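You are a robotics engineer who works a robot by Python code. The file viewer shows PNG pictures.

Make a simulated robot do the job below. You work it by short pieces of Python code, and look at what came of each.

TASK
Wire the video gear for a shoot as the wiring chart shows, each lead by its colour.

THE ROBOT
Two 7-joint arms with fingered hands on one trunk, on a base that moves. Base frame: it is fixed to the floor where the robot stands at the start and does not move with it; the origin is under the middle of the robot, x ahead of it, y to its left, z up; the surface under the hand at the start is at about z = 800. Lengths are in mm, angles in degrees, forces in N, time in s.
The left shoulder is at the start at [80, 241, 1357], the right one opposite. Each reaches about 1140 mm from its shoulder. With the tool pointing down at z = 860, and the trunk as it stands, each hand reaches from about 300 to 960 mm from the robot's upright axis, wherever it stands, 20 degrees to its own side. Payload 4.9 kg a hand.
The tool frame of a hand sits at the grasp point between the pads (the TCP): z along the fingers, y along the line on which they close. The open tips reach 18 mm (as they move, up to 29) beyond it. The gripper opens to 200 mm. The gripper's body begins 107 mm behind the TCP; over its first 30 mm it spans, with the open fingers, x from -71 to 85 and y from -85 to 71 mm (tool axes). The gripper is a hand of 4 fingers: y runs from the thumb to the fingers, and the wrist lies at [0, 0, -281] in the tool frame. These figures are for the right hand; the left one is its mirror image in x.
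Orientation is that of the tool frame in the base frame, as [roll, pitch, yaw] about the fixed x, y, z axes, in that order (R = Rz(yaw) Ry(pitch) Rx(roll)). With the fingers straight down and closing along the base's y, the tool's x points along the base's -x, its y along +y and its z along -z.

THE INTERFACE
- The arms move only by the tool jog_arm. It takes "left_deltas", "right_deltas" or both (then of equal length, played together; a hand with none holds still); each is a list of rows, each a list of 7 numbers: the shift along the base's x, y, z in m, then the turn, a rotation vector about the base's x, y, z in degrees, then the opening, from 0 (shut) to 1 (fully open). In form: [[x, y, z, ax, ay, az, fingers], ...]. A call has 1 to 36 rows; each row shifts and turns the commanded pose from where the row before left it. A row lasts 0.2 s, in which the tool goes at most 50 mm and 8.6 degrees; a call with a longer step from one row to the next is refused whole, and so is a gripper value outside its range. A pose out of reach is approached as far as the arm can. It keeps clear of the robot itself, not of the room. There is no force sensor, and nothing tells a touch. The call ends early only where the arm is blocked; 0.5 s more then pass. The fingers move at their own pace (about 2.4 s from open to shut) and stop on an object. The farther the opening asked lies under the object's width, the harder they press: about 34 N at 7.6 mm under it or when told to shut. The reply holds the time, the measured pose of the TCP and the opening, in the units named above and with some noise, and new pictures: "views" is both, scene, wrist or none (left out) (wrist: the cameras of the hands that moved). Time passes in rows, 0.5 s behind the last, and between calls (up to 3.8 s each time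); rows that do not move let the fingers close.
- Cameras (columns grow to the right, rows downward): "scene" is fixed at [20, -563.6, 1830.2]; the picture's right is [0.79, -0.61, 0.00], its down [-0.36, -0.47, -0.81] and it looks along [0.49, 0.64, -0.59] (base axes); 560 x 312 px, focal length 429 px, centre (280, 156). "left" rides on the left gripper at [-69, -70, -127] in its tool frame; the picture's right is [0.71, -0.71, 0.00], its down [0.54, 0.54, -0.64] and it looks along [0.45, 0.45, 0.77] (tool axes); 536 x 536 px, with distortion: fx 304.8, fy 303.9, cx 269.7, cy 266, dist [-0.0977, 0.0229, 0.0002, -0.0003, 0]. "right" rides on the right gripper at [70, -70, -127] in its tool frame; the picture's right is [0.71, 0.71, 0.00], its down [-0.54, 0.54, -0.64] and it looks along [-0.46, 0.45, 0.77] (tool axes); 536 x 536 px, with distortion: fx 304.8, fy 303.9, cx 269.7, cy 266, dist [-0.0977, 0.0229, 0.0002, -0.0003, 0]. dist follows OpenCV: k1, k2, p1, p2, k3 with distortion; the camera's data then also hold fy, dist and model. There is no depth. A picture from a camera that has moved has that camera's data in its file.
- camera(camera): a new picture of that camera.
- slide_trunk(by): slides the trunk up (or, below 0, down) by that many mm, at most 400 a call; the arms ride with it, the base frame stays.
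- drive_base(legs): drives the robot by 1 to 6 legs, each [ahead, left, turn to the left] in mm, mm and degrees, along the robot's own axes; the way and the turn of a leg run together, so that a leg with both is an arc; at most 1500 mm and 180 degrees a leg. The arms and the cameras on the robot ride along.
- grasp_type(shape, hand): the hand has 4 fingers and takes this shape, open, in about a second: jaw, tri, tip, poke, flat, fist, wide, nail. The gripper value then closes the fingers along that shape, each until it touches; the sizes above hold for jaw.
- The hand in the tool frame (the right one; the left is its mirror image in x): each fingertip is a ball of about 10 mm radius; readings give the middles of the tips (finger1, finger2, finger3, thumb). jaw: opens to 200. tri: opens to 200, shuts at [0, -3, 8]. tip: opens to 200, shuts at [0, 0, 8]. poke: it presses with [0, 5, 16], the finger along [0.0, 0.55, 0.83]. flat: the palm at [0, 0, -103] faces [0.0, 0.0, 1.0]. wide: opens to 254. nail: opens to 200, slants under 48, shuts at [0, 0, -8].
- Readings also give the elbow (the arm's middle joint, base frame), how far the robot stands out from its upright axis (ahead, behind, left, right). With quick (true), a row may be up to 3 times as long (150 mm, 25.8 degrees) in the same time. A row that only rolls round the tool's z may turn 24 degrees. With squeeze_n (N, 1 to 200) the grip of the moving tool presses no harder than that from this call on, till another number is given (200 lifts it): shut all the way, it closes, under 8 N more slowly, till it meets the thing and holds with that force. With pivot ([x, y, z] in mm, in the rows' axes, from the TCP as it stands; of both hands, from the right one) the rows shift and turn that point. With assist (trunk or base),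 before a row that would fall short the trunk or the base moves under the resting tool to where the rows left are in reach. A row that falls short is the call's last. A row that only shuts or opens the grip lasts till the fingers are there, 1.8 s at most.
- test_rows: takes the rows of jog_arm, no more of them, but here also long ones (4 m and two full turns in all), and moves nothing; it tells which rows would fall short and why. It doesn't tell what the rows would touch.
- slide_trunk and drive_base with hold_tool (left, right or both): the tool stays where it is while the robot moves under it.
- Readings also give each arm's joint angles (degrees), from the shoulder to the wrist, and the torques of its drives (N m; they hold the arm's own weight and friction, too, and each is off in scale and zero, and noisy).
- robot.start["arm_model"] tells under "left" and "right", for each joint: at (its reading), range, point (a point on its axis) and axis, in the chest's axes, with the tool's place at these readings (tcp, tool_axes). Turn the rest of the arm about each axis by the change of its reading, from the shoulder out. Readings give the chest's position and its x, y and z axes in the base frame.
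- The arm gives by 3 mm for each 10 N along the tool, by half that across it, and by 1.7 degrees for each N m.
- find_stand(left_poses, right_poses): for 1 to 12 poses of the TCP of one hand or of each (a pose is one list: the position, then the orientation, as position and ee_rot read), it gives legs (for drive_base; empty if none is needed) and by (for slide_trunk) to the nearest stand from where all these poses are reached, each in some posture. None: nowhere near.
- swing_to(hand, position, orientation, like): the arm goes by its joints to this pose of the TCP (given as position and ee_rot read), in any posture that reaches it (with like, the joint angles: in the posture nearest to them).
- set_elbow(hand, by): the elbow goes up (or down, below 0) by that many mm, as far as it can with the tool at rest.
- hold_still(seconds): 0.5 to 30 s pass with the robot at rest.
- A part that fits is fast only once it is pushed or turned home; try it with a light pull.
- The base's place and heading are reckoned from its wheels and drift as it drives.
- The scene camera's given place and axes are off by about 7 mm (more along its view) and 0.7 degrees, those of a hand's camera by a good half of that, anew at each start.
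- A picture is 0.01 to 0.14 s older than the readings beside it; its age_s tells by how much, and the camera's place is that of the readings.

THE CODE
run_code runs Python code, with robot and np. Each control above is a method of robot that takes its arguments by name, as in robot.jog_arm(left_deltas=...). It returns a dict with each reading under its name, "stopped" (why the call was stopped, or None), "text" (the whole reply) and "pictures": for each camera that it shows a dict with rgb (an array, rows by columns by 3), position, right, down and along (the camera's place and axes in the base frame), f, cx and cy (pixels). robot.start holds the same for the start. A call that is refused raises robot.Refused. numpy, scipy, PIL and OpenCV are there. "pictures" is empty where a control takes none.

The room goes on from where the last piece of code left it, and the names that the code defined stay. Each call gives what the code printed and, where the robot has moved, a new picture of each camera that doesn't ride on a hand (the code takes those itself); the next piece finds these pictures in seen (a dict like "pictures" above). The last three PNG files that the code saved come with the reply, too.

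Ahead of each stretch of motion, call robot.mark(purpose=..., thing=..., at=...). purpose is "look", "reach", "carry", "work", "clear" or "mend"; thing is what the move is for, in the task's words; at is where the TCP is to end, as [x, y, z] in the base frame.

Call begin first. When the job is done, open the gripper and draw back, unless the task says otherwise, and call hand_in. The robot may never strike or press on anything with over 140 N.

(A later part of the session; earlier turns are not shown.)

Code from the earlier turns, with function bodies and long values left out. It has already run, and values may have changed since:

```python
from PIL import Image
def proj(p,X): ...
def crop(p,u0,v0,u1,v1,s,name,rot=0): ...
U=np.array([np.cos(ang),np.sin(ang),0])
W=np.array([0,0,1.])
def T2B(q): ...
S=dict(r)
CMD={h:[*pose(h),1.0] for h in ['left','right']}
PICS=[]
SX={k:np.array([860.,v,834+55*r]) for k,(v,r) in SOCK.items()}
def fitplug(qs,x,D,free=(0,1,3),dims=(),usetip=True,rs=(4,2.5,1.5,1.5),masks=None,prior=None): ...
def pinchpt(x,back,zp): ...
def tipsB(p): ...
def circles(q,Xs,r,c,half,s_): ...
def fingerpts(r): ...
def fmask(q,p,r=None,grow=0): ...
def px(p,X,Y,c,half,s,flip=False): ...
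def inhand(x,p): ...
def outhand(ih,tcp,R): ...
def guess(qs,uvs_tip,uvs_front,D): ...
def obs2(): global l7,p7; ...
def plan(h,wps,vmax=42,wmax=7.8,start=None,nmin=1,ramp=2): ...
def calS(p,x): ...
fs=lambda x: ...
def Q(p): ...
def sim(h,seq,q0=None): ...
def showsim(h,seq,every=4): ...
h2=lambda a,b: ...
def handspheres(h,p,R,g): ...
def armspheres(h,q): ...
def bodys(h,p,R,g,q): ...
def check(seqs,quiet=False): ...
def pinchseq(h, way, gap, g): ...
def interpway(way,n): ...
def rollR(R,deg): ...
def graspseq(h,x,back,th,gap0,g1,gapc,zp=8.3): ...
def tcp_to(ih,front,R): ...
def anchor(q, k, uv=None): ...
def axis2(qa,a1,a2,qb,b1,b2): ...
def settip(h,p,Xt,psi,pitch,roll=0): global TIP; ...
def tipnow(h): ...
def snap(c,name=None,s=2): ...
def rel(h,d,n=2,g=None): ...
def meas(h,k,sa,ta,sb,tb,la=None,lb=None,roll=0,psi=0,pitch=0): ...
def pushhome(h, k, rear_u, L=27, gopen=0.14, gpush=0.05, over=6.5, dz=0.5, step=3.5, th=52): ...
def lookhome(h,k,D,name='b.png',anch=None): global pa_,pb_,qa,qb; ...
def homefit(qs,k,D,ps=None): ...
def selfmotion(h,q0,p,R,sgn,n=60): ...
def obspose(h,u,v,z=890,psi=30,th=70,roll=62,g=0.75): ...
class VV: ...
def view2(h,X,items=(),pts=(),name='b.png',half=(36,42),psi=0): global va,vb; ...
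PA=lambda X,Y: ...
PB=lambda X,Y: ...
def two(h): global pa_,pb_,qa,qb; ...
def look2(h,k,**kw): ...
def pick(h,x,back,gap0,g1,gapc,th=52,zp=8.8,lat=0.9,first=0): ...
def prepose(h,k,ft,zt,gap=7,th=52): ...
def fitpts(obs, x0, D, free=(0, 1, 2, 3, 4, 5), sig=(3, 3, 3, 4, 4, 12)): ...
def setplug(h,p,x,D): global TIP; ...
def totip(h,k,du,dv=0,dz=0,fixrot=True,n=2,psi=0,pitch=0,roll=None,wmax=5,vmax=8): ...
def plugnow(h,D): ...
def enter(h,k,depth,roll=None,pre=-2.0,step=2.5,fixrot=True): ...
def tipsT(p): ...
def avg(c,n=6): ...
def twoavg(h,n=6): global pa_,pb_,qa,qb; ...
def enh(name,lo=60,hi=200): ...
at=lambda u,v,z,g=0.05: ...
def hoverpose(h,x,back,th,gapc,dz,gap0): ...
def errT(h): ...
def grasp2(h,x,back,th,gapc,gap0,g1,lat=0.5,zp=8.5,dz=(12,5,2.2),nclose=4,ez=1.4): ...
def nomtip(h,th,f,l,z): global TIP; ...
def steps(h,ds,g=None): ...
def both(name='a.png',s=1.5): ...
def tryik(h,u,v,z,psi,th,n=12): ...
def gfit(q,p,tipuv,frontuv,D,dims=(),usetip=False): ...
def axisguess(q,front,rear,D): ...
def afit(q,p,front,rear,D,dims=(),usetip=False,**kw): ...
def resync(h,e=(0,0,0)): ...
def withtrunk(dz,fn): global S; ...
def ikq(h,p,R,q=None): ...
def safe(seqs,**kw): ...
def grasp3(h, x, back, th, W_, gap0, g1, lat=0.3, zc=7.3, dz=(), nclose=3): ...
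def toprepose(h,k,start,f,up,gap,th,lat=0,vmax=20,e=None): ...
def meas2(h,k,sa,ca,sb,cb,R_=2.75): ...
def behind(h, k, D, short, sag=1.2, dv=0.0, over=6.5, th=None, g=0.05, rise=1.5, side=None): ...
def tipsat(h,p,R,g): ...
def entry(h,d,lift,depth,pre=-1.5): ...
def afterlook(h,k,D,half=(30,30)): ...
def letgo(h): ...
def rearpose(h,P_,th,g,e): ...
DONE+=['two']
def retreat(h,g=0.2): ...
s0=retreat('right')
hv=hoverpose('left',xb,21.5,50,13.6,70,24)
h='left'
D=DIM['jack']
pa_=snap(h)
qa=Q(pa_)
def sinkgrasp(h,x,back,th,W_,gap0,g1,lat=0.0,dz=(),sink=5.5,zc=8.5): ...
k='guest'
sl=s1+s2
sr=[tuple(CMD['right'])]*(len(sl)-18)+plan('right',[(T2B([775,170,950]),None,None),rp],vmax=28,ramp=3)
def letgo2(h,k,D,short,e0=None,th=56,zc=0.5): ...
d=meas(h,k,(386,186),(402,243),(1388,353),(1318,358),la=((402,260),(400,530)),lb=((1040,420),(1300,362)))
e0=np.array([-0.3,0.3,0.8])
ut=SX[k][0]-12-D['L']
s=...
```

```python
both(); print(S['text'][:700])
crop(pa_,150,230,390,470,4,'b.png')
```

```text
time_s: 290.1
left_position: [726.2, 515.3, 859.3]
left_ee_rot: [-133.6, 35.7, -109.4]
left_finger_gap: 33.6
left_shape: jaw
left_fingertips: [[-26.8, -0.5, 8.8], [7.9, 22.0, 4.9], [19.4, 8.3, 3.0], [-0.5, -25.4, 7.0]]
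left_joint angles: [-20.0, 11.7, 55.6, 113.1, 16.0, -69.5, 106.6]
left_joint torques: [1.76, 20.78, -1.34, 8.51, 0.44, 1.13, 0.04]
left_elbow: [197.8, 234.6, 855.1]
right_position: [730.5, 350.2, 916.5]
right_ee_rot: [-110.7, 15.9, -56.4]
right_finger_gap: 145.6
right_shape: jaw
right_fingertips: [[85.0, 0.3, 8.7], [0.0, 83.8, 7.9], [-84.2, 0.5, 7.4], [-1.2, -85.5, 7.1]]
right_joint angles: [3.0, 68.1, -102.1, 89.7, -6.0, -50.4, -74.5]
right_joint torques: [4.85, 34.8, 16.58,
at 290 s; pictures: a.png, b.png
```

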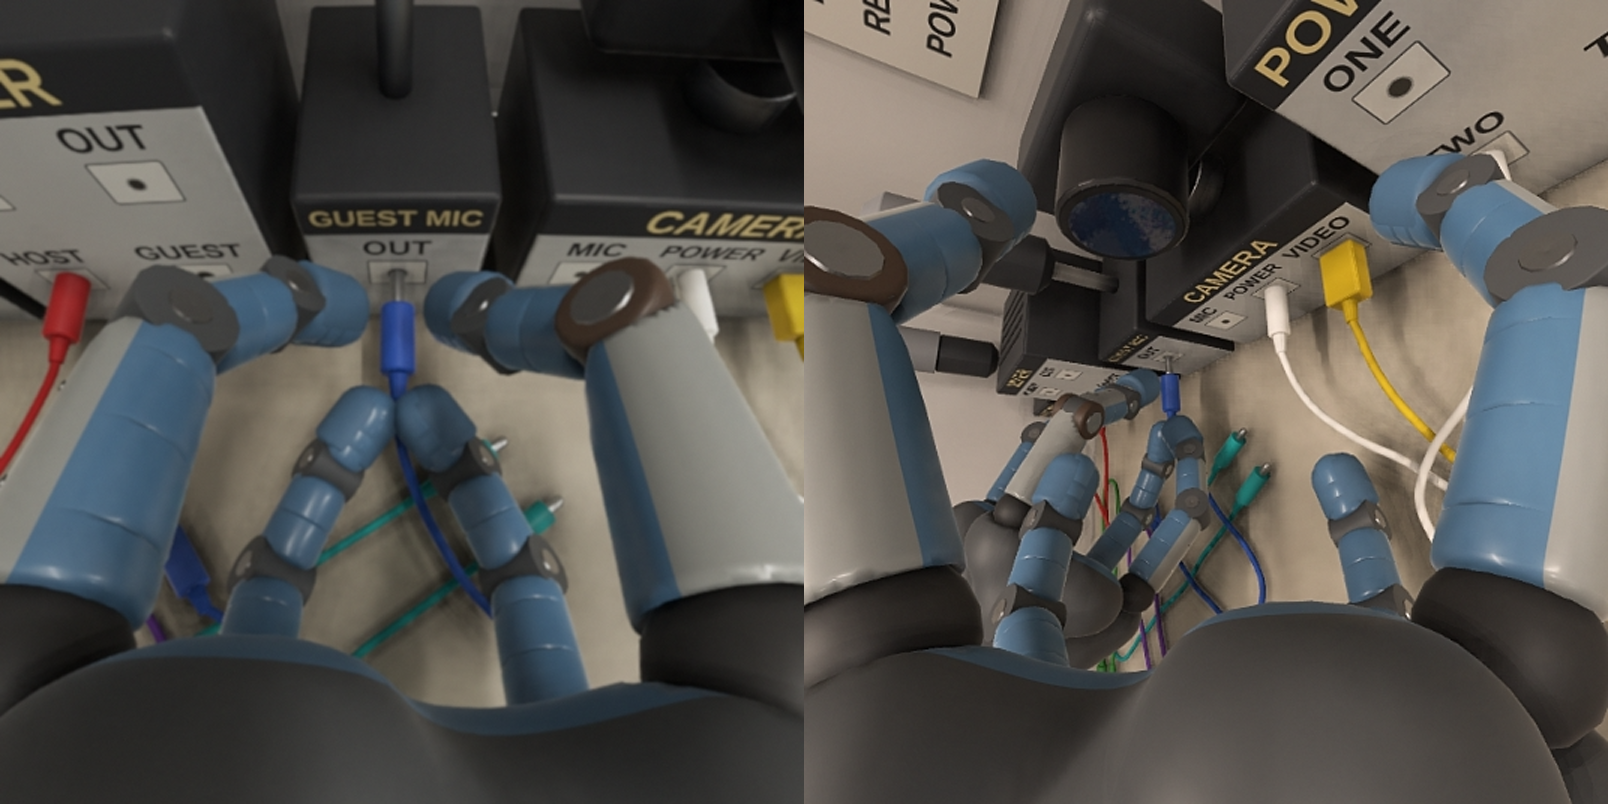

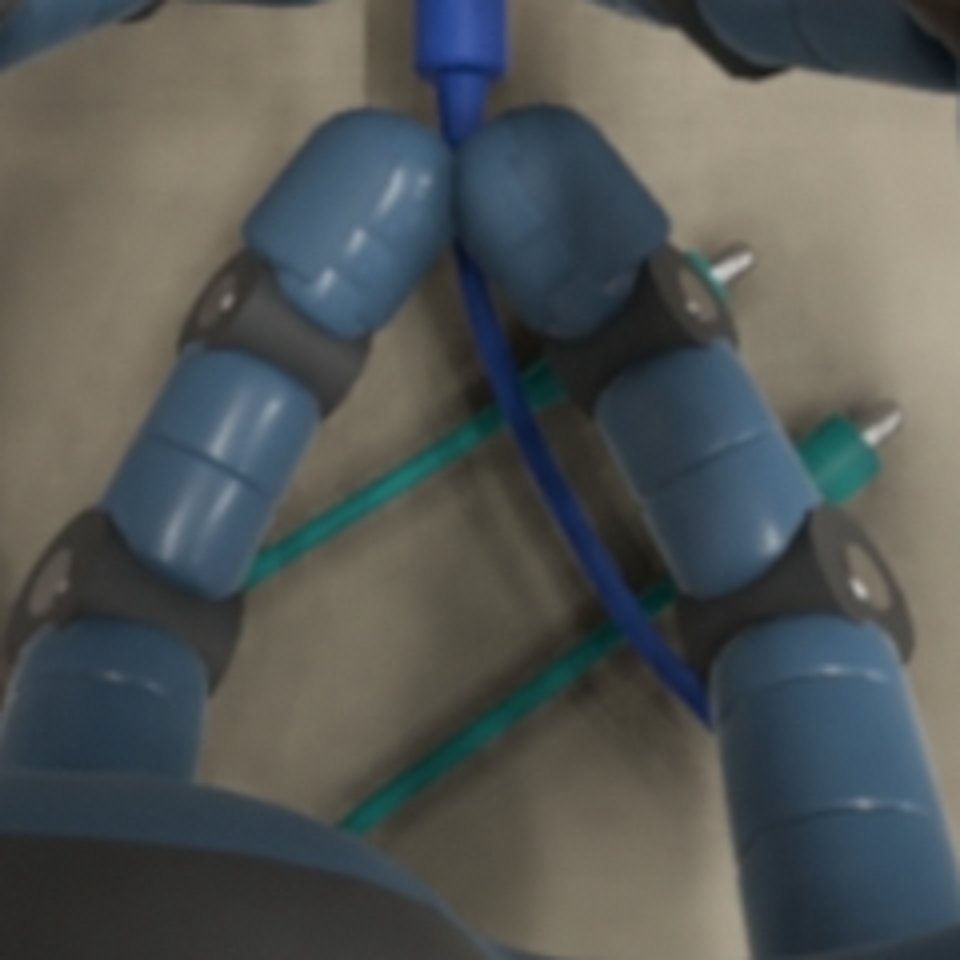

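```python
ut=SX[k][0]-14.3-D['L']
r=safe({h:[rearpose(h,[ut-19,SX[k][1],836.5],56,0.22,e0)]*2},squeeze_n=200); print(S['left_fingertips'])
s=behind(h,k,D,14.3,sag=1.0,dv=0,over=8,rise=1.5,g=0.04)
p0=s[0]; s=[(p0[0]+W*3,p0[1],0.13)]+s
r=safe({h:s}); afterlook(h,k,D,half=(36,36))
```

```text
2 rows {'arms': (21.5, ('prox', 'tip', 0))}
left T [799.8 384.  859. ] err [-0.8 -0.4  0.1] rerr [-0.1   0.01 -0.11] gap 42.7 q [-20.2, 11.2, 55.7, 113.5, 16.2, -69.7, 107.0] elbowT [234. 199. 855.] t 291.3 stop None
[[-30.9, 0.2, 8.3], [-0.1, 31.8, 8.0], [32.1, 0.1, 7.5], [-0.4, -32.4, 8.0]]
11 rows {'dev': (4.0, ('left', 'guest', 'tip', 10)), 'arms': (23.3, ('prox', 'tip', 0))}
left T [821.6 386.4 853.2] err [-6.2 -0.5 -0.2] rerr [-0.13  0.77 -0.05] gap 8.4 q [-18.1, 15.0, 54.9, 109.5, 14.7, -69.5, 104.3] elbowT [257. 187. 860.] t 294.0 stop None
[[-13.7, -0.9, 7.4], [0.2, 15.4, 9.1], [17.2, 0.1, 9.6], [0.3, -13.3, 7.6]]
[[833.5, 395.5, 857.4], [822.8, 397.1, 838.9], [822.5, 374.3, 837.7], [833.0, 376.8, 856.4]]
at 294 s; pictures: scene, b.png
```

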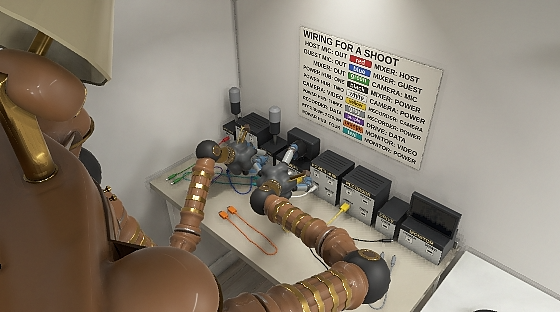

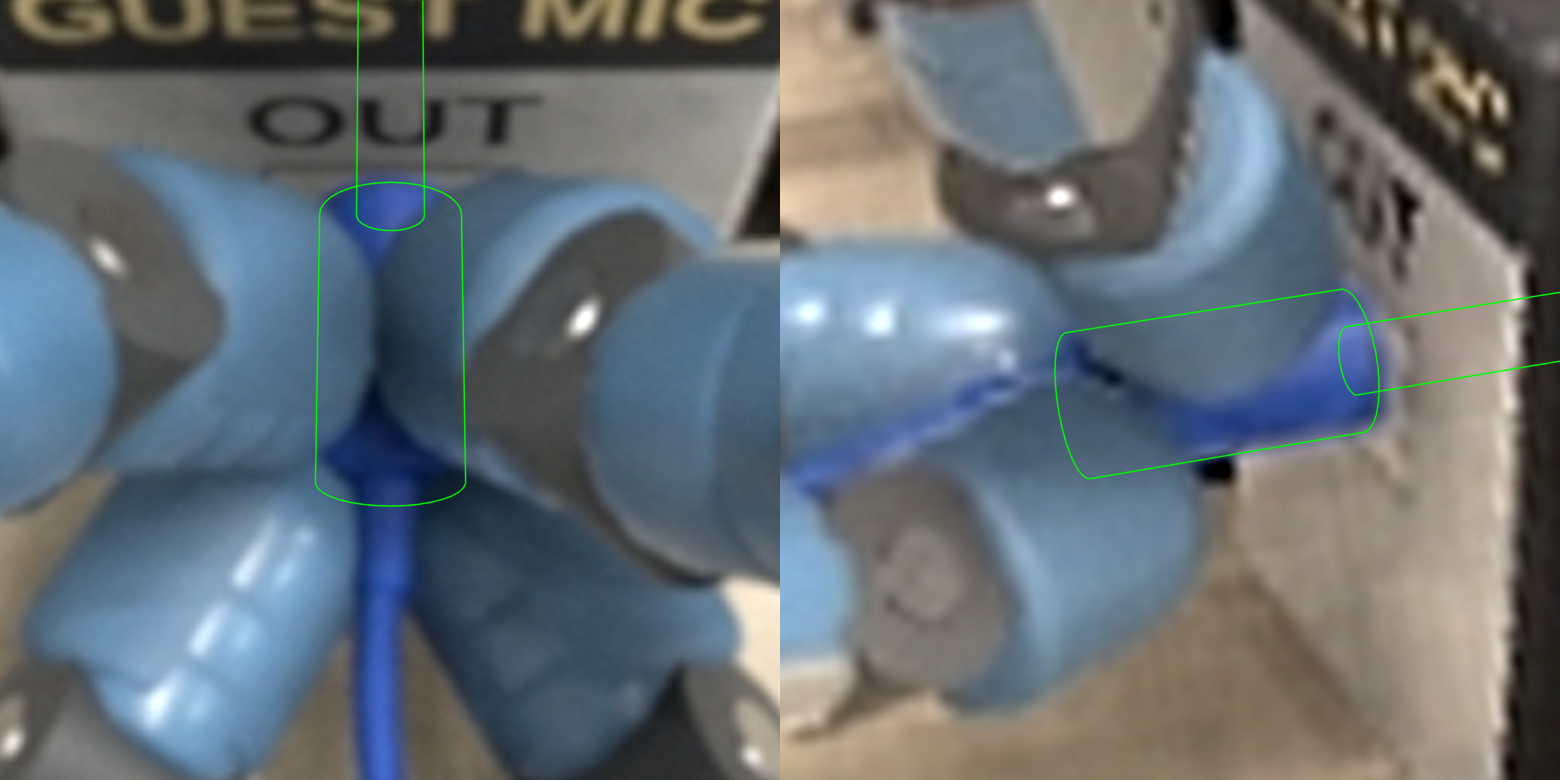

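```python
DONE+=['guest']; k='mx_guest'
ids=sorted(PICS); 
pprev=[PICS[i] for i in ids if PICS[i]['cam']=='left'][-2]; qq=Q(pprev)
xg=axisguess(qq,np.array([172,545])/1.5,np.array([198,590])/1.5,D); print(xg.round(1))
def retreat(h,g=0.22):
    sg=1 if h=='right' else -1
    return steps(h,[(-7,1.0*sg,0)])+steps(h,[(-13,1.5*sg,2),(-22,1.5*sg,10),(-30,1.5*sg,28)],g=g)
s0=retreat(h)
hv=hoverpose(h,xg,21.5,47,13.6,34,22)
sl=s0+plan(h,[(T2B([775,420,885]),None,None),hv],start=s0[-1],ramp=2,vmax=30)
sr=[tuple(CMD['right'])]*5+plan('right',[obspose('right',778,290,915)],vmax=20,ramp=2)
robot.mark(purpose='reach',thing='second plug of the blue lead',at=hv[0].tolist())
r=safe({'left':sl,'right':sr}); two(h); both()
```

```text
Traceback (most recent call last):
  File "code162", line 2, in <module>
    ids=sorted(PICS);
TypeError: '<' not supported between instances of 'dict' and 'dict'
at 294 s; pictures: none, as the robot has not moved
```

```python
pprev=[p for p in PICS if p['cam']=='left'][-2]; qq=Q(pprev)
xg=axisguess(qq,np.array([172,545])/1.5,np.array([198,590])/1.5,D); print(xg.round(1))
def retreat(h,g=0.22):
    sg=1 if h=='right' else -1
    return steps(h,[(-7,1.0*sg,0)])+steps(h,[(-13,1.5*sg,2),(-22,1.5*sg,10),(-30,1.5*sg,28)],g=g)
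s0=retreat(h)
hv=hoverpose(h,xg,21.5,47,13.6,34,22)
sl=s0+plan(h,[(T2B([775,420,885]),None,None),hv],start=s0[-1],ramp=2,vmax=30)
sr=[tuple(CMD['right'])]*5+plan('right',[obspose('right',778,290,915)],vmax=20,ramp=2)
assert 700<xg[0]<800 and 430<xg[1]<520
robot.mark(purpose='reach',thing='second plug of the blue lead',at=hv[0].tolist())
r=safe({'left':sl,'right':sr}); two(h); both()
```

```text
[745.6 480.4 807.4  36.1   0.    0. ]
12 rows {'arms': (20.2, ('pip', 'tip', 8))}
left T [731.5 471.9 861.6] err [-1.3  0.8  0.8] rerr [-0.24 -0.03  0.06] gap 39.2 q [-26.9, 13.9, 59.3, 118.3, -19.0, -77.7, 140.2] elbowT [245. 175. 857.] t 297.0 stop None
right T [776.5 290.3 915.3] err [-1.5  0.3  0.3] rerr [ 0.01 -0.14 -0.27] gap 145.6 q [-6.4, 68.6, -99.9, 81.9, -4.6, -51.2, -73.1] elbowT [ 456. -236. 1117.] t 297.0 stop None
at 297 s; pictures: scene, a.png
```

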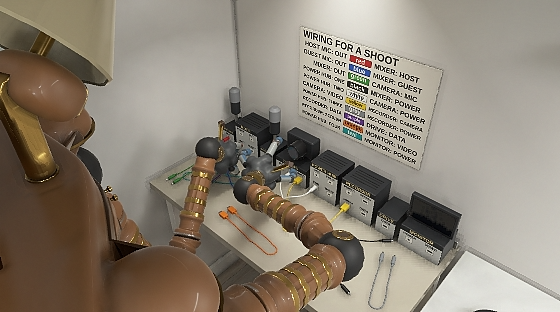

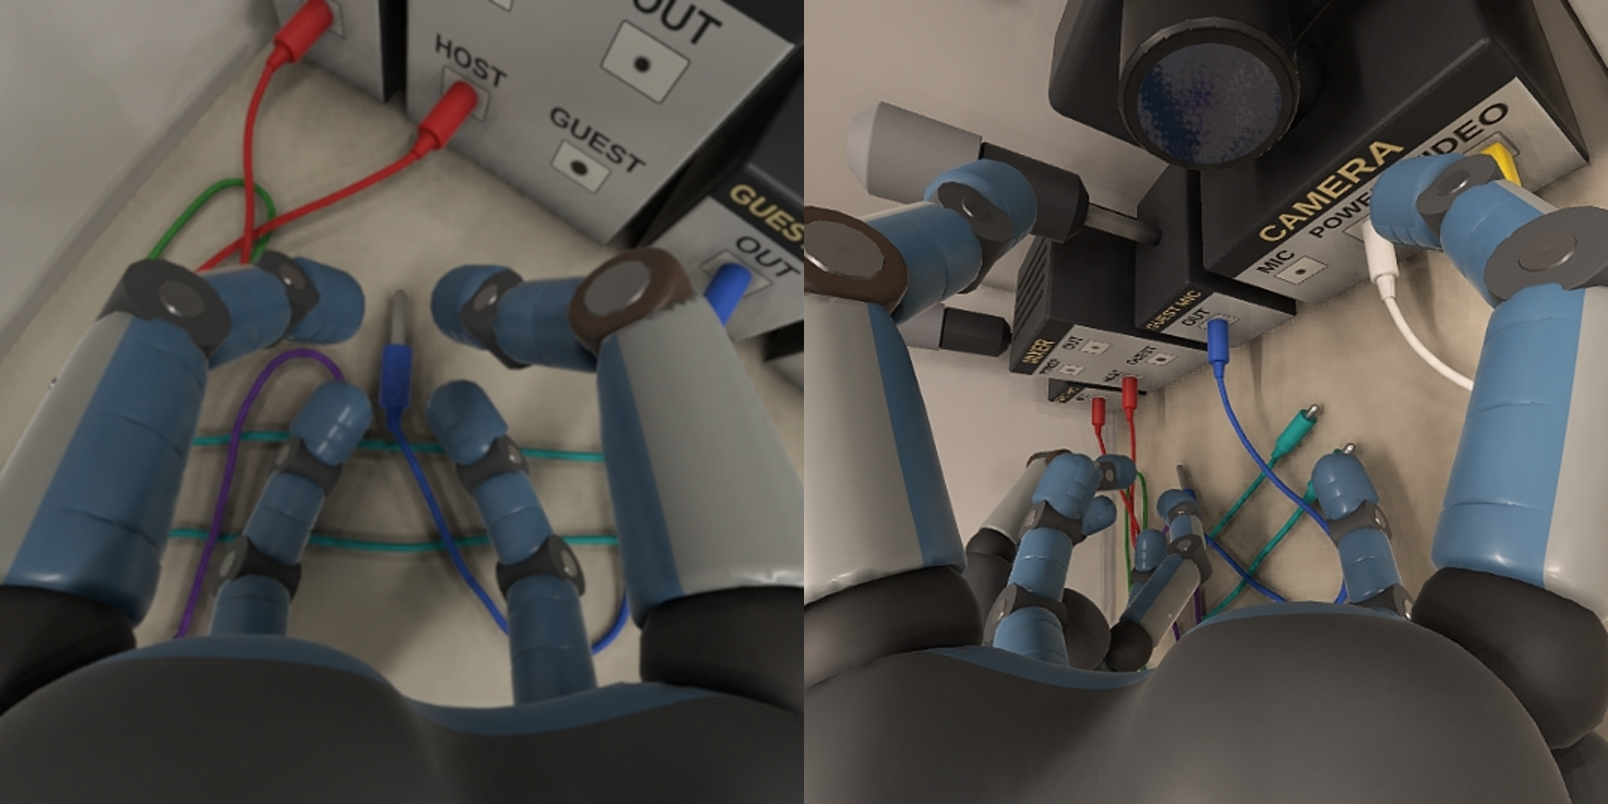

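```python
x,_=afit(qa,pa_,np.array([399,347])/1.5,np.array([394,406])/1.5,D,rs=(3,2,1.5))
s=sinkgrasp(h,x,21,45,13.6,19.5,0.045,dz=(20,9,3),sink=4.5)
robot.mark(purpose='reach',thing='second plug of the blue lead',at=s[-1][0].tolist())
e_=errT(h)
r=safe({h:s},squeeze_n=200); print(S['left_fingertips'])
s2=toprepose(h,k,s[-1],51,-14,9,46,e=e_,vmax=16)
robot.mark(purpose='carry',thing='blue lead plug to MIXER: GUEST',at=s2[-1][0].tolist())
r=safe({h:s2}); print(S['left_fingertips'])
two(h); view2(h,T2B(SX[k]+[-26,0,0]),half=(36,36),name='b.png')
```

```text
[749.6 485.4 807.4  31.3   0.    0. ] {} 0.22
8 rows {'table': (-3.8, ('left', 'tip', 3))}
left T [735.7 478.4 822.8] err [-2.6  1.5  1.6] rerr [0.03 0.4  0.13] gap 11.6 q [-24.8, 12.4, 59.7, 114.5, -12.9, -75.3, 135.4] elbowT [237. 188. 851.] t 299.1 stop None
[[-8.0, -0.4, 4.8], [-6.1, 13.2, 7.3], [12.7, -3.5, 7.4], [0.1, -10.5, 4.9]]
5 rows {}
left T [795.4 462.4 852.9] err [-0.2 -1.5 -0.6] rerr [-0.14  0.11 -0.01] gap 9.8 q [-7.4, 23.0, 55.0, 107.7, 10.1, -84.9, 95.6] elbowT [320. 197. 881.] t 300.7 stop None
[[-14.3, -0.3, 7.7], [-1.8, 16.5, 9.2], [18.4, -1.8, 9.4], [0.7, -14.2, 7.2]]
at 301 s; pictures: scene, b.png
```

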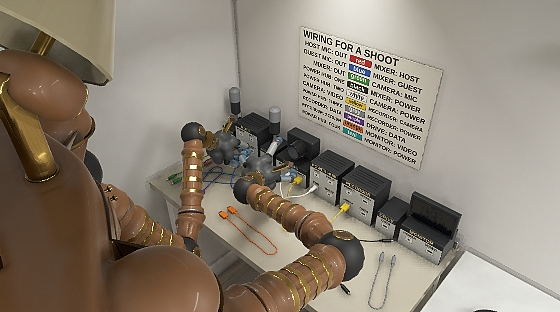

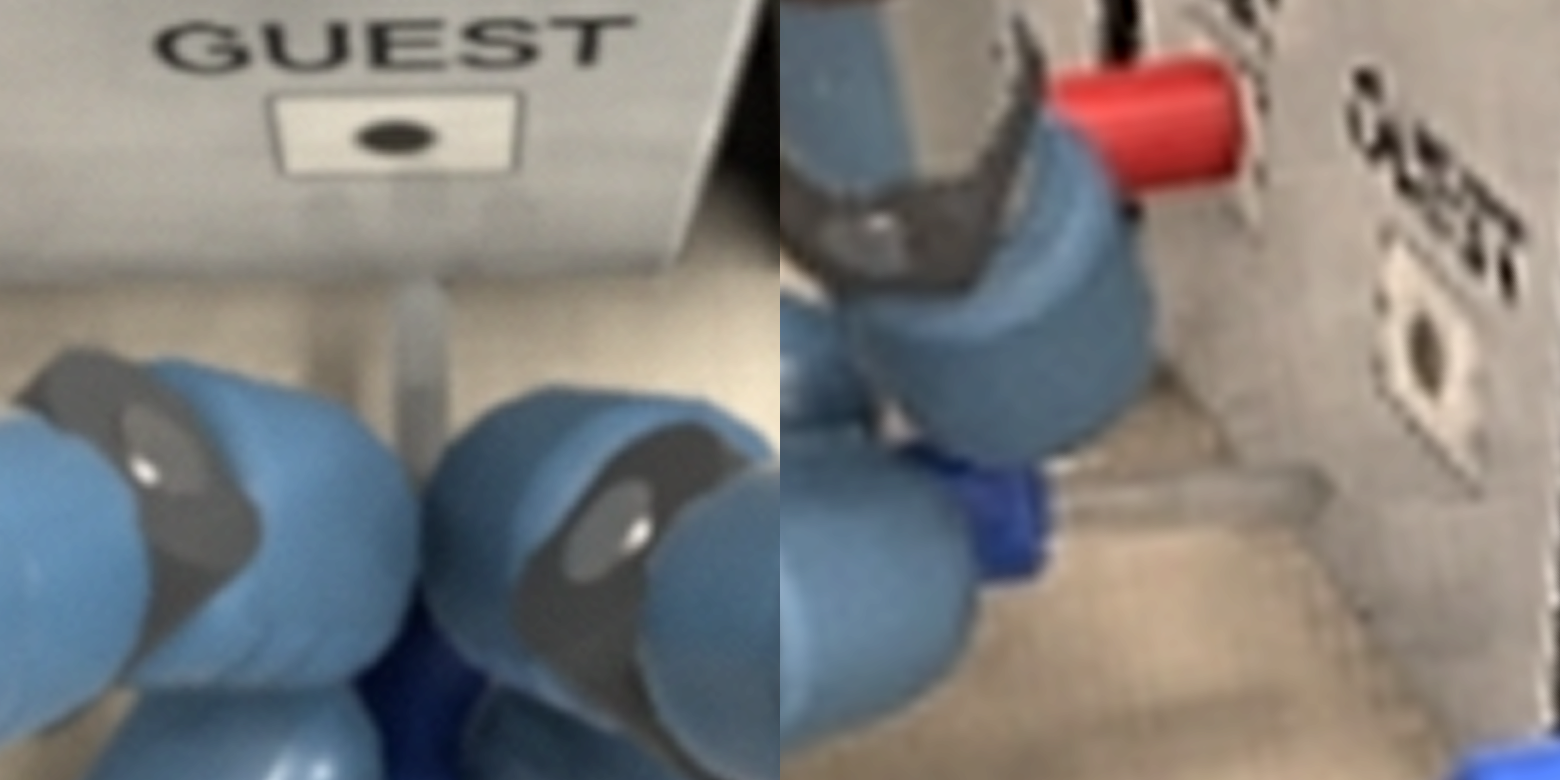

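```python
d=meas(h,k,(397,136),(421,281),(1425,351),(1337,495),la=((421,300),(420,680)),lb=((1050,506),(1310,495)))
s=totip(h,k,-4,n=4,pitch=0,wmax=4)
r=safe({h:s}); print(S['left_fingertips'])
two(h); view2(h,T2B(SX[k]+[-20,0,0]),half=(30,30),name='b.png')
```

```text
anchor mx_guest [-1.18 -0.13] 1.0
anchor mx_guest [ 0.14 -0.59] 1.0
tip-socket [ -9.62  -2.13 -12.83] [array([ 0.1, -0.5]), array([0.1, 0.2])] heading,pitch -0.2 -6.8
4 rows {}
left T [796.1 465.5 860.3] err [-2.4 -0.3 -0. ] rerr [-0.05 -0.02  0.2 ] gap 9.5 q [-9.3, 19.6, 57.1, 109.0, 16.7, -78.1, 95.5] elbowT [293. 201. 871.] t 302.1 stop None
[[-14.3, -0.3, 7.7], [-2.3, 16.7, 8.5], [16.3, -2.0, 8.2], [0.7, -14.2, 7.2]]
at 302 s; pictures: scene, b.png
```

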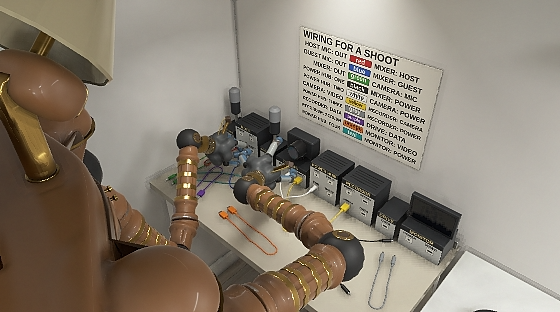

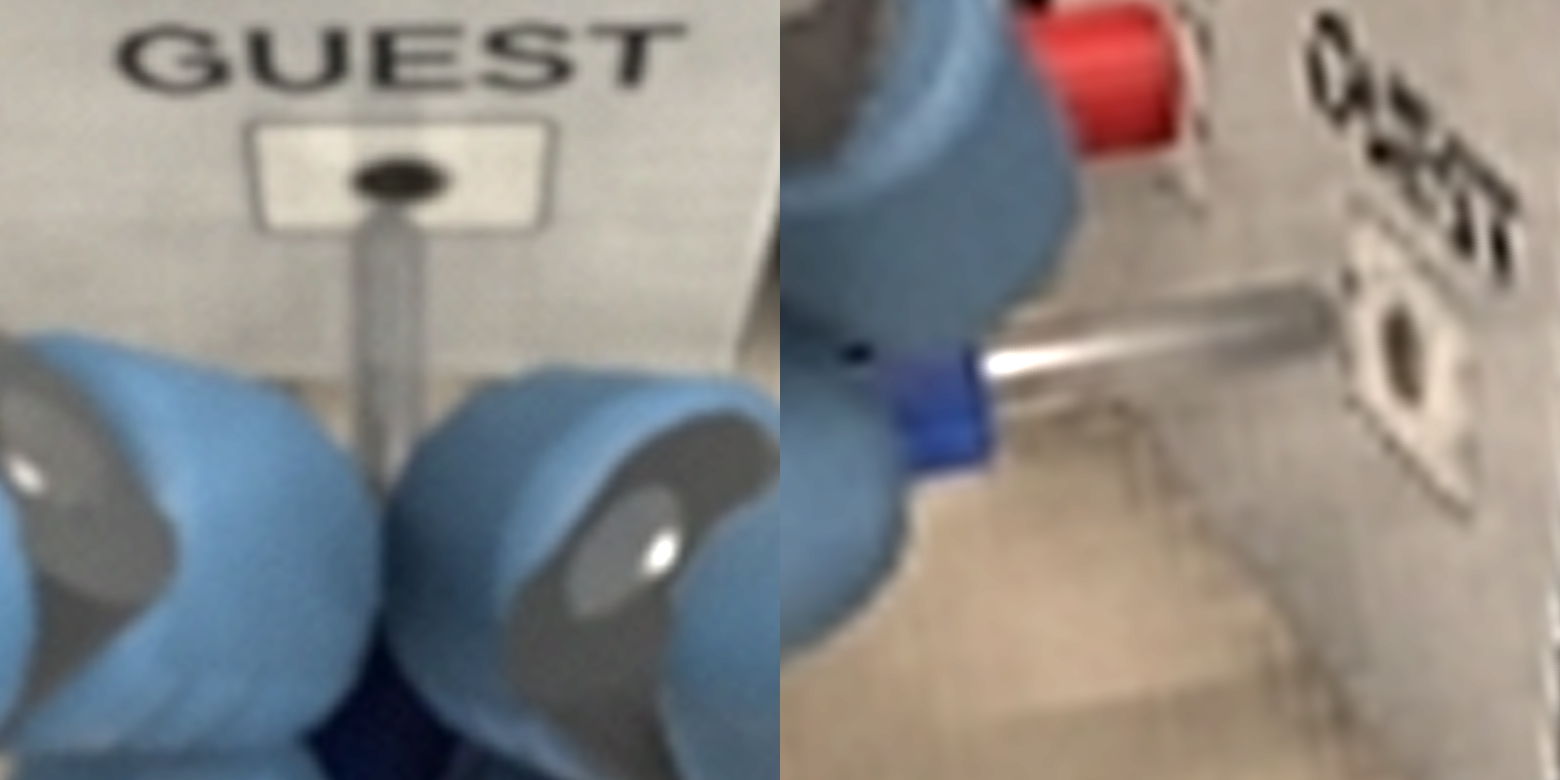

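```python
d=meas(h,k,(401,179),(390,208),(1402,351),(1338,317),la=((390,230),(386,480)),lb=((995,376),(1320,319)))
s=steps(h,[(2,-d[1]*.8,-d[2]*.8),(4.5,-d[1],-d[2]),(7,-d[1],-d[2])]+[(7+3.8*i,-d[1]+0.1*i,-d[2]+0.1*i) for i in range(1,6)])
robot.mark(purpose='work',thing='blue lead plug into MIXER: GUEST',at=s[-1][0].tolist())
r=safe({h:s}); afterlook(h,k,D,half=(36,36))
```

```text
anchor mx_guest [-1.41 -1.89] 1.0
anchor mx_guest [ 0.22 -0.63] 1.0
tip-socket [-4.9   0.84  3.46] [array([-0. ,  0.4]), array([-0.1, -0.2])] heading,pitch -0.7 1.9
8 rows {'dev': (6.8, ('left', 'mixer', 'tip', 7))}
left T [820.9 466.4 858.2] err [-3.7  0.9  0.8] rerr [-0.14  0.23  0.11] gap 9.7 q [-8.0, 22.6, 56.0, 105.2, 14.7, -76.8, 94.4] elbowT [317. 198. 880.] t 304.2 stop None
[[-14.3, -0.3, 7.7], [-0.6, 15.9, 8.7], [15.8, -1.9, 9.4], [0.7, -14.2, 7.2]]
[[833.2, 476.4, 861.7], [821.1, 478.0, 844.3], [822.4, 453.8, 844.7], [832.4, 455.9, 861.4]]
at 304 s; pictures: scene, b.png
```

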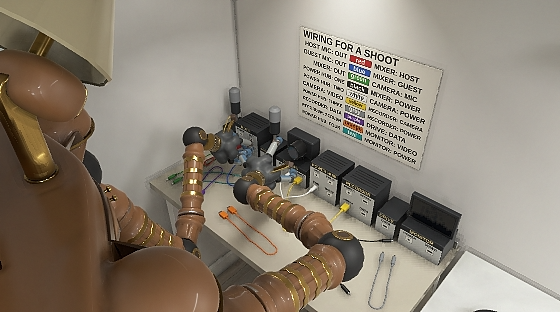

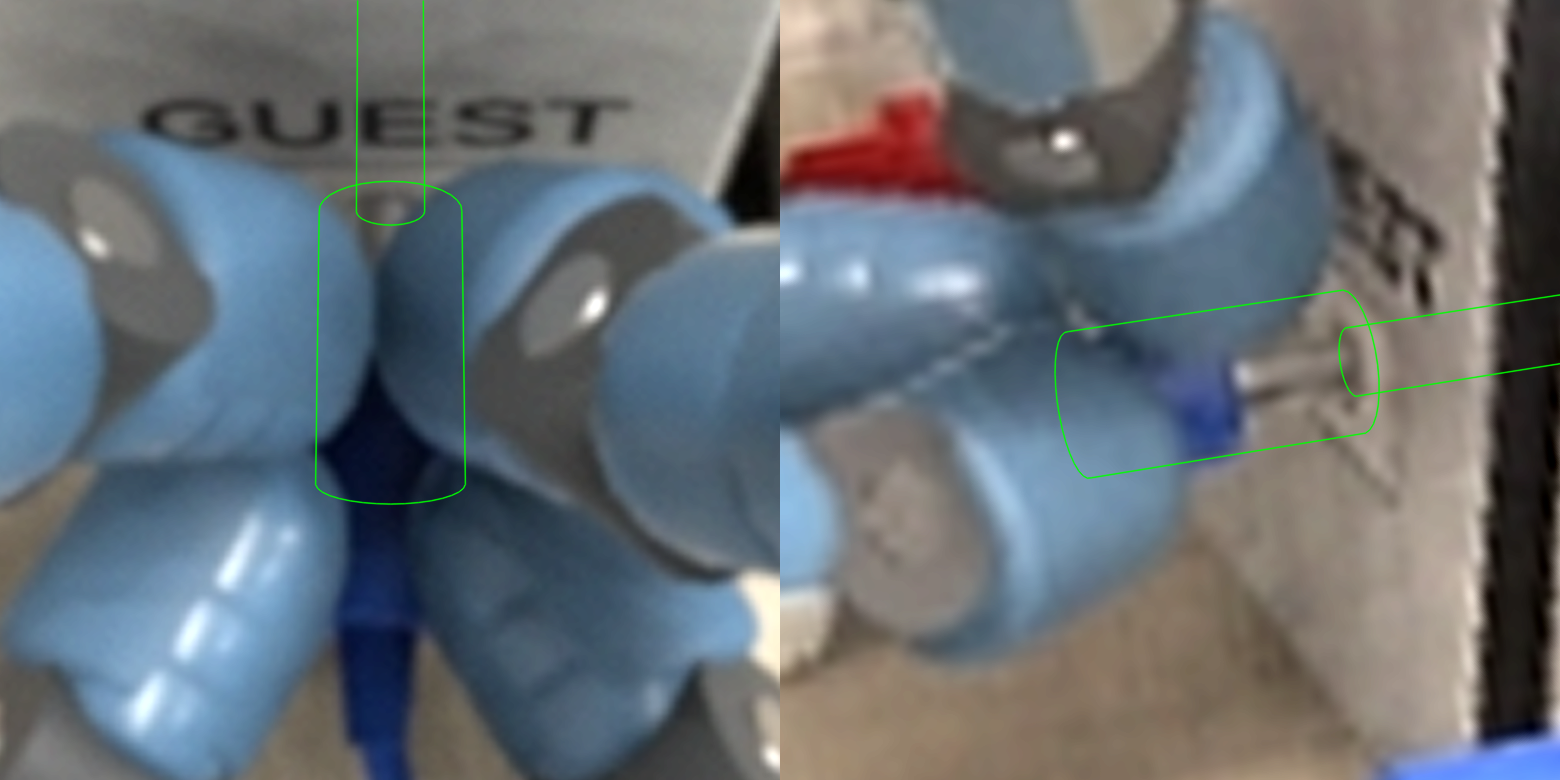

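```python
def letgo3(h,k,D,short,g=0.22,th=56,e0=None):
    sg=1 if h=='right' else -1
    e=errT(h); lag=max(-e[0]-1.0,0); e0=np.array([-0.6,0.0,0.6]) if e0 is None else e0
    ut=SX[k][0]-short-D['L']; th0=np.degrees(np.arccos(-CMD[h][1][2,2]))
    s=steps(h,[(-lag,0.3*lag*sg,0.5)])+steps(h,[(-lag-1,0.3*lag*sg,2)],g=g)
    return s+[rearpose(h,[ut-9,SX[k][1],SX[k][2]-1],(th0+th)/2,g,e0),rearpose(h,[ut-19,SX[k][1],SX[k][2]-4],th,g,e0)]
def pushin(h,k,D,short,g,**kw):
    s=behind(h,k,D,short,g=g,**kw); p0=s[0]; return [(p0[0]+W*3,p0[1],0.13)]+s
r=safe({h:letgo3(h,k,D,13)}); print(S['left_fingertips'])
pa_=snap(h); qa=Q(pa_); xs,_,e=fitplug([qa],np.r_[SX[k]+[-13.5,0,-0.5],0,0,0],D,free=(0,1,3),usetip=False,masks=[fmask(qa,pa_)]); print((xs-np.r_[SX[k],0,0,0]).round(1),e)
Image.fromarray(VV(qa,T2B(SX[k]+[-18,0,0]),36,up=U).img([(xs,D)],())).save('a.png')
short=SX[k][0]-xs[0]
if 9<short<18 and e<0.45:
    r=safe({h:pushin(h,k,D,short,0.04,sag=1.0,dv=0,over=8,rise=1.5)}); afterlook(h,k,D,half=(36,36))
```

```text
4 rows {'dev': (3.0, ('left', 'mixer', 'tip', 1))}
left T [801.5 465.5 860.1] err [-0.5  0.8  1.2] rerr [-0.06  0.08 -0.06] gap 49.2 q [-10.1, 18.0, 57.7, 108.5, 20.1, -74.2, 94.7] elbowT [279. 204. 866.] t 305.5 stop None
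[[-31.1, 0.2, 7.5], [12.0, 30.4, 3.7], [29.0, 9.6, 1.1], [0.3, -30.8, 8.8]]
[-15.2   0.5  -0.5   4.1   0.    0. ] 0.18405115250735696
11 rows {'dev': (4.6, ('left', 'mixer', 'tip', 10))}
left T [827.1 467.3 853.1] err [-0.1  1.6  0.9] rerr [-0.06  0.08 -0.06] gap 6.8 q [-8.7, 20.9, 56.6, 104.4, 18.6, -72.5, 93.0] elbowT [302. 197. 874.] t 309.4 stop None
[[-13.8, 0.4, 8.4], [0.4, 13.1, 8.0], [13.4, -0.5, 8.0], [-0.7, -14.5, 8.5]]
[[839.4, 477.4, 856.2], [828.4, 476.3, 840.7], [828.6, 457.5, 841.1], [840.2, 457.6, 857.2]]
at 309 s; pictures: scene, a.png, b.png
```

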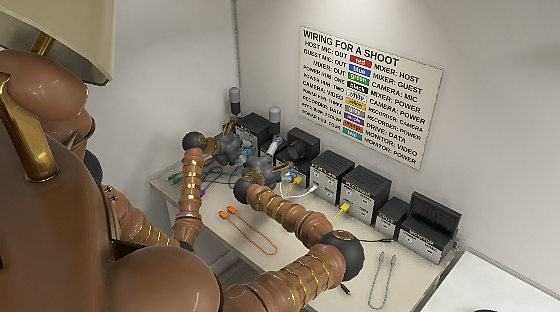

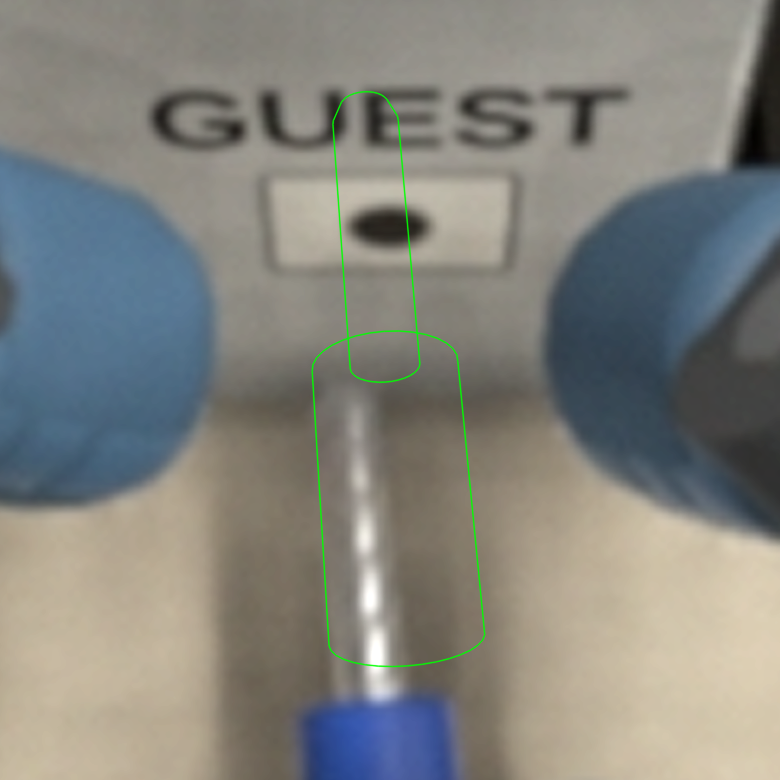

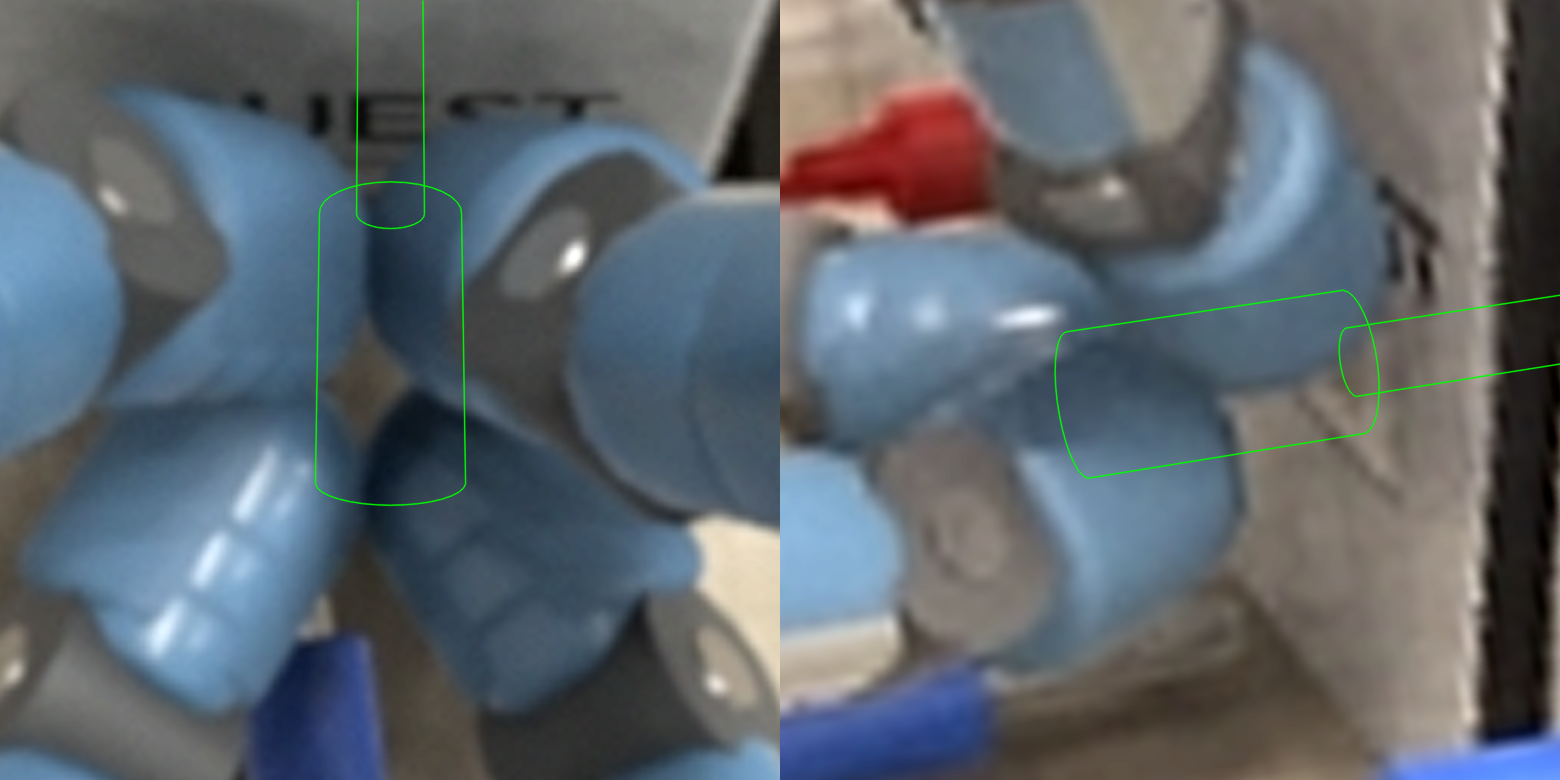

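```python
xg=axisguess(qa,PA(315,640),PA(318,770),D); print(xg.round(1))
xg[3]=np.clip(xg[3],-5,10)
hv=hoverpose(h,xg,22.5,50,13.6,22,21)
robot.mark(purpose='mend',thing='second plug of the blue lead',at=hv[0].tolist())
r=safe({h:plan(h,[(CMD[h][0]+T2B([-18,0,3]),None,hv[2]),hv],vmax=18,ramp=1)}); two(h)
x,_=afit(qa,pa_,proj(qa,T2B(xg[:3])),proj(qa,pinchpt(xg,27,xg[2])),D,rs=(6,4,2.5,1.5))
view2(h,T2B(x[:3]),items=[(x,D)],half=(45,50),psi=0)
```

```text
[820.2 472.6 807.4   2.1   0.    0. ]
2 rows {}
left T [802.3 473.1 849. ] err [-0.   1.2 -0.1] rerr [-0.03  0.14  0.19] gap 36.9 q [-8.6, 21.1, 56.2, 107.2, 12.6, -78.7, 96.9] elbowT [302. 198. 875.] t 310.4 stop None
[819.2 473.3 807.4   5.8   0.    0. ] {} 0.46
at 310 s; pictures: scene, b.png
```

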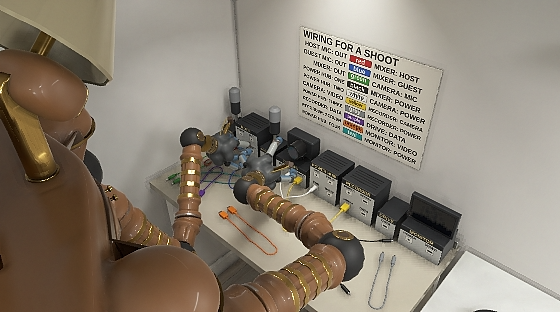

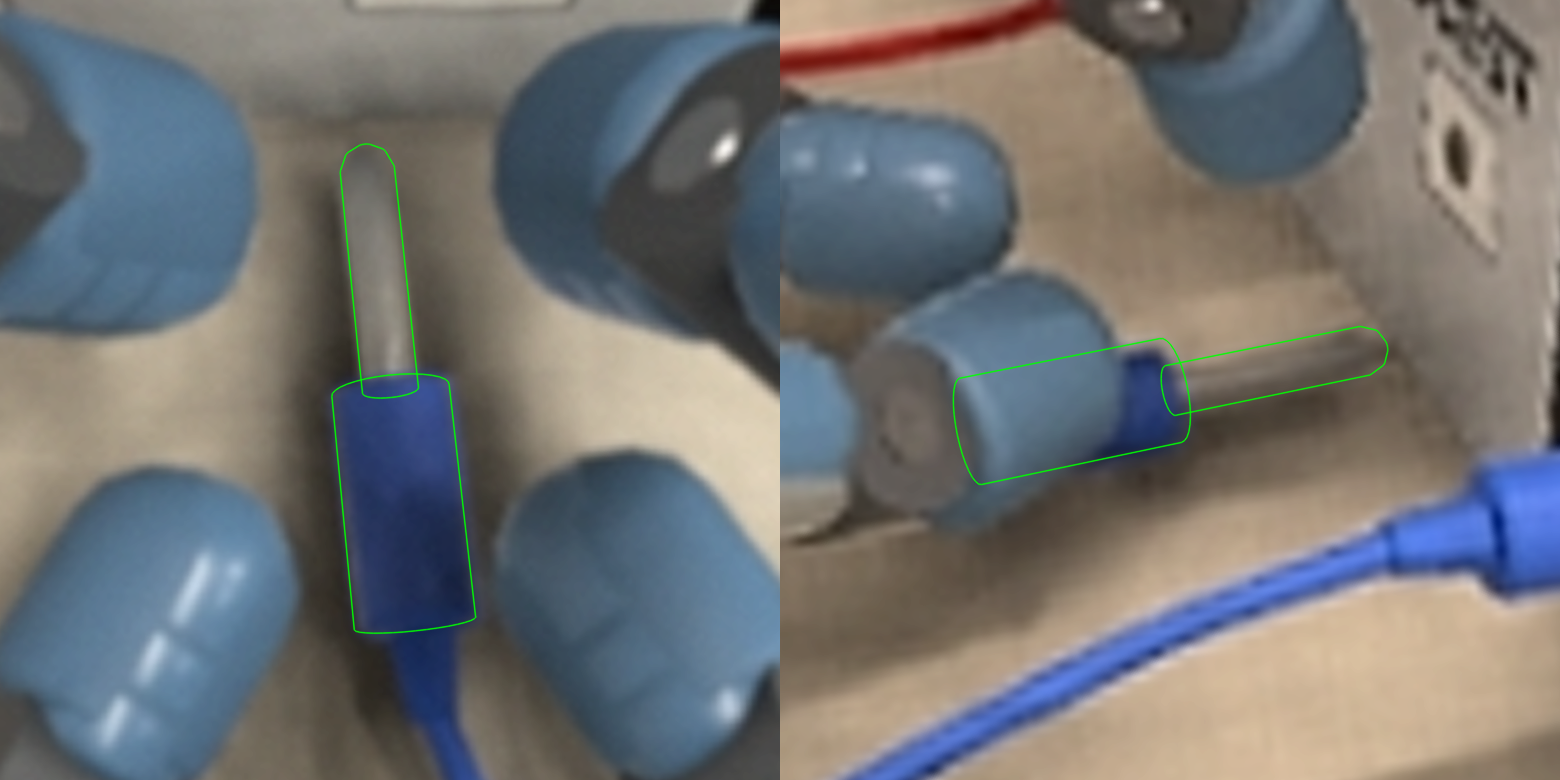

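```python
e_=errT(h)
s=sinkgrasp(h,x,22.5,50,13.6,19.5,0.045,dz=(9,3),sink=4.5)
s=s[:-4]+[(p-U*d_,R,g) for (p,R,g),d_ in zip(s[-4:],(1.5,3.5,5,6))]
r=safe({h:s},squeeze_n=200); print(S['left_fingertips'])
s2=toprepose(h,k,s[-1],53.7,-19,7,57,e=e_,vmax=13)
s2=[(p-U*d_,R,g) for (p,R,g),d_ in zip(s2,[3,3,2]+[0]*9)]+[s2[-1]]
robot.mark(purpose='carry',thing='blue lead plug to MIXER: GUEST',at=s2[-1][0].tolist())
r=safe({h:s2}); print(S['left_fingertips'])
two(h); view2(h,T2B(SX[k]+[-24,0,0]),half=(34,34),name='b.png')
```

```text
7 rows {'table': (-3.1, ('left', 'tip', 2))}
left T [795.  471.5 824.3] err [-0.5  1.1  1.8] rerr [ 0.24 -0.2   0.08] gap 19.4 q [-13.2, 17.5, 58.7, 107.0, 11.6, -73.0, 101.3] elbowT [277. 195. 866.] t 312.2 stop None
[[-7.9, 0.7, 1.8], [-4.6, 13.0, 5.0], [12.1, -4.1, 4.9], [-0.2, -9.5, 3.2]]
4 rows {}
left T [792.4 463.  860.3] err [-1.3 -0.5  0.9] rerr [0.19 0.29 0.23] gap 19.6 q [-11.7, 16.2, 58.9, 109.9, 21.3, -73.2, 95.3] elbowT [264. 205. 866.] t 313.5 stop None
[[-7.9, 0.7, 1.8], [-4.6, 13.0, 5.0], [12.1, -4.1, 4.9], [-0.2, -9.5, 3.2]]
at 314 s; pictures: scene, b.png
```

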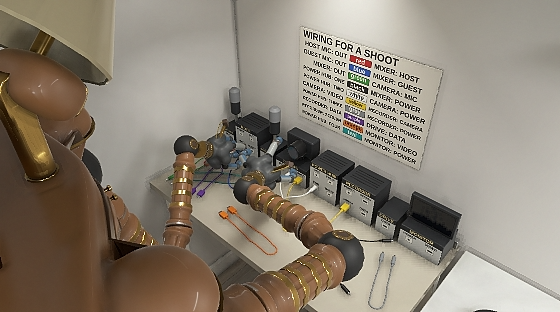

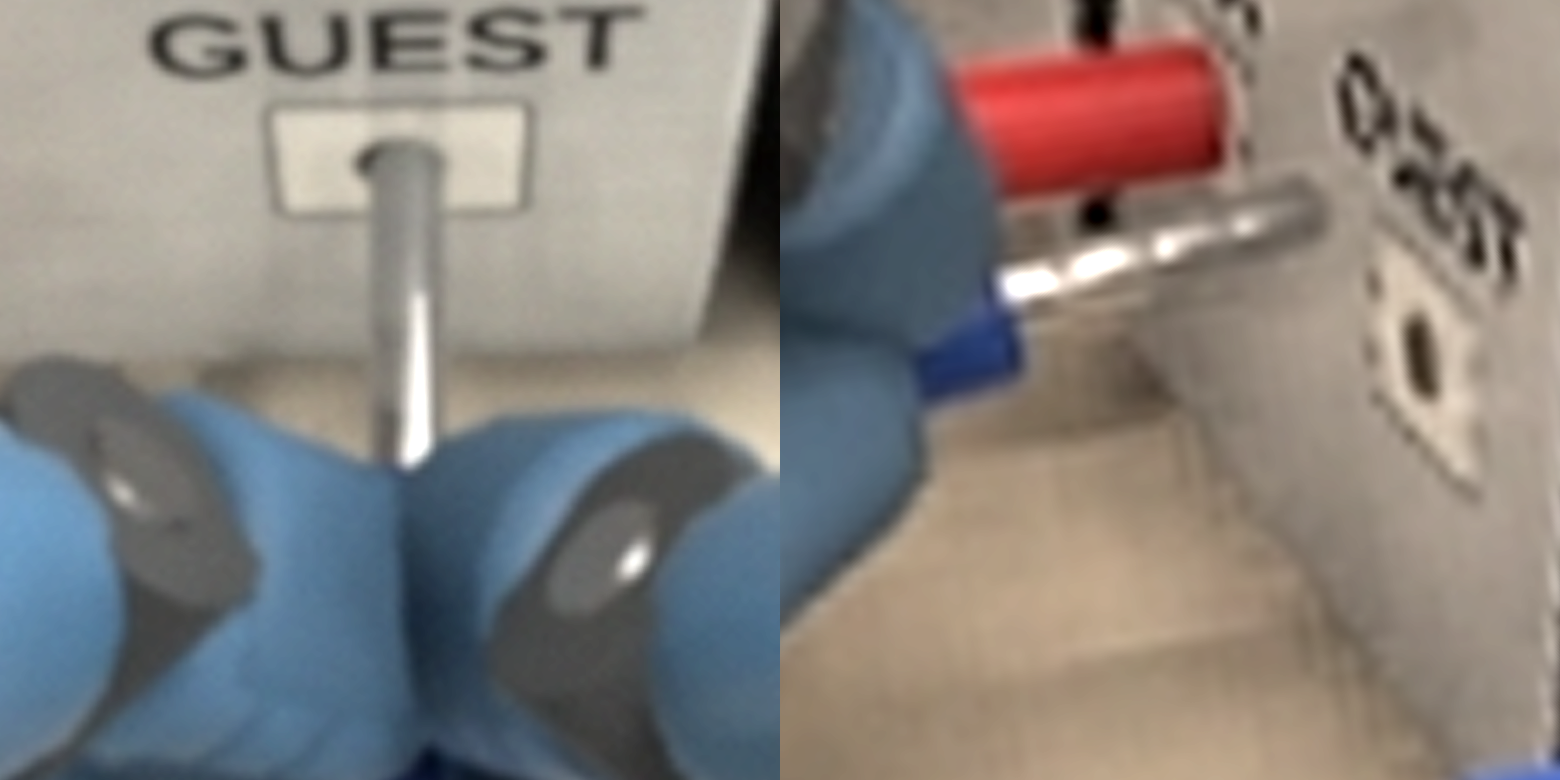

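```python
d=meas(h,k,(399,161),(405,140),(1421,356),(1327,203),la=((405,170),(407,450)),lb=((1015,288),(1300,210)))
s=totip(h,k,-3.5,n=4,pitch=0,wmax=4)
r=safe({h:s}); print(S['left_fingertips'])
two(h); view2(h,T2B(SX[k]+[-20,0,0]),half=(30,30),name='b.png')
```

```text
anchor mx_guest [-1.31  0.03] 1.0
anchor mx_guest [-0.22 -0.46] 1.0
tip-socket [-9.45 -0.98 16.68] [array([-0. ,  0.2]), array([-0.1, -0.1])] heading,pitch 0.1 8.1
4 rows {}
left T [800.9 464.9 852.1] err [0.3 0.3 2.1] rerr [-0.19 -0.11 -0.12] gap 19.6 q [-8.3, 21.7, 56.4, 107.3, 13.5, -81.2, 94.7] elbowT [307. 199. 881.] t 317.0 stop None
[[-7.9, 0.7, 1.8], [-4.6, 13.0, 5.0], [12.1, -4.1, 4.9], [-0.2, -9.5, 3.2]]
at 317 s; pictures: scene, b.png
```

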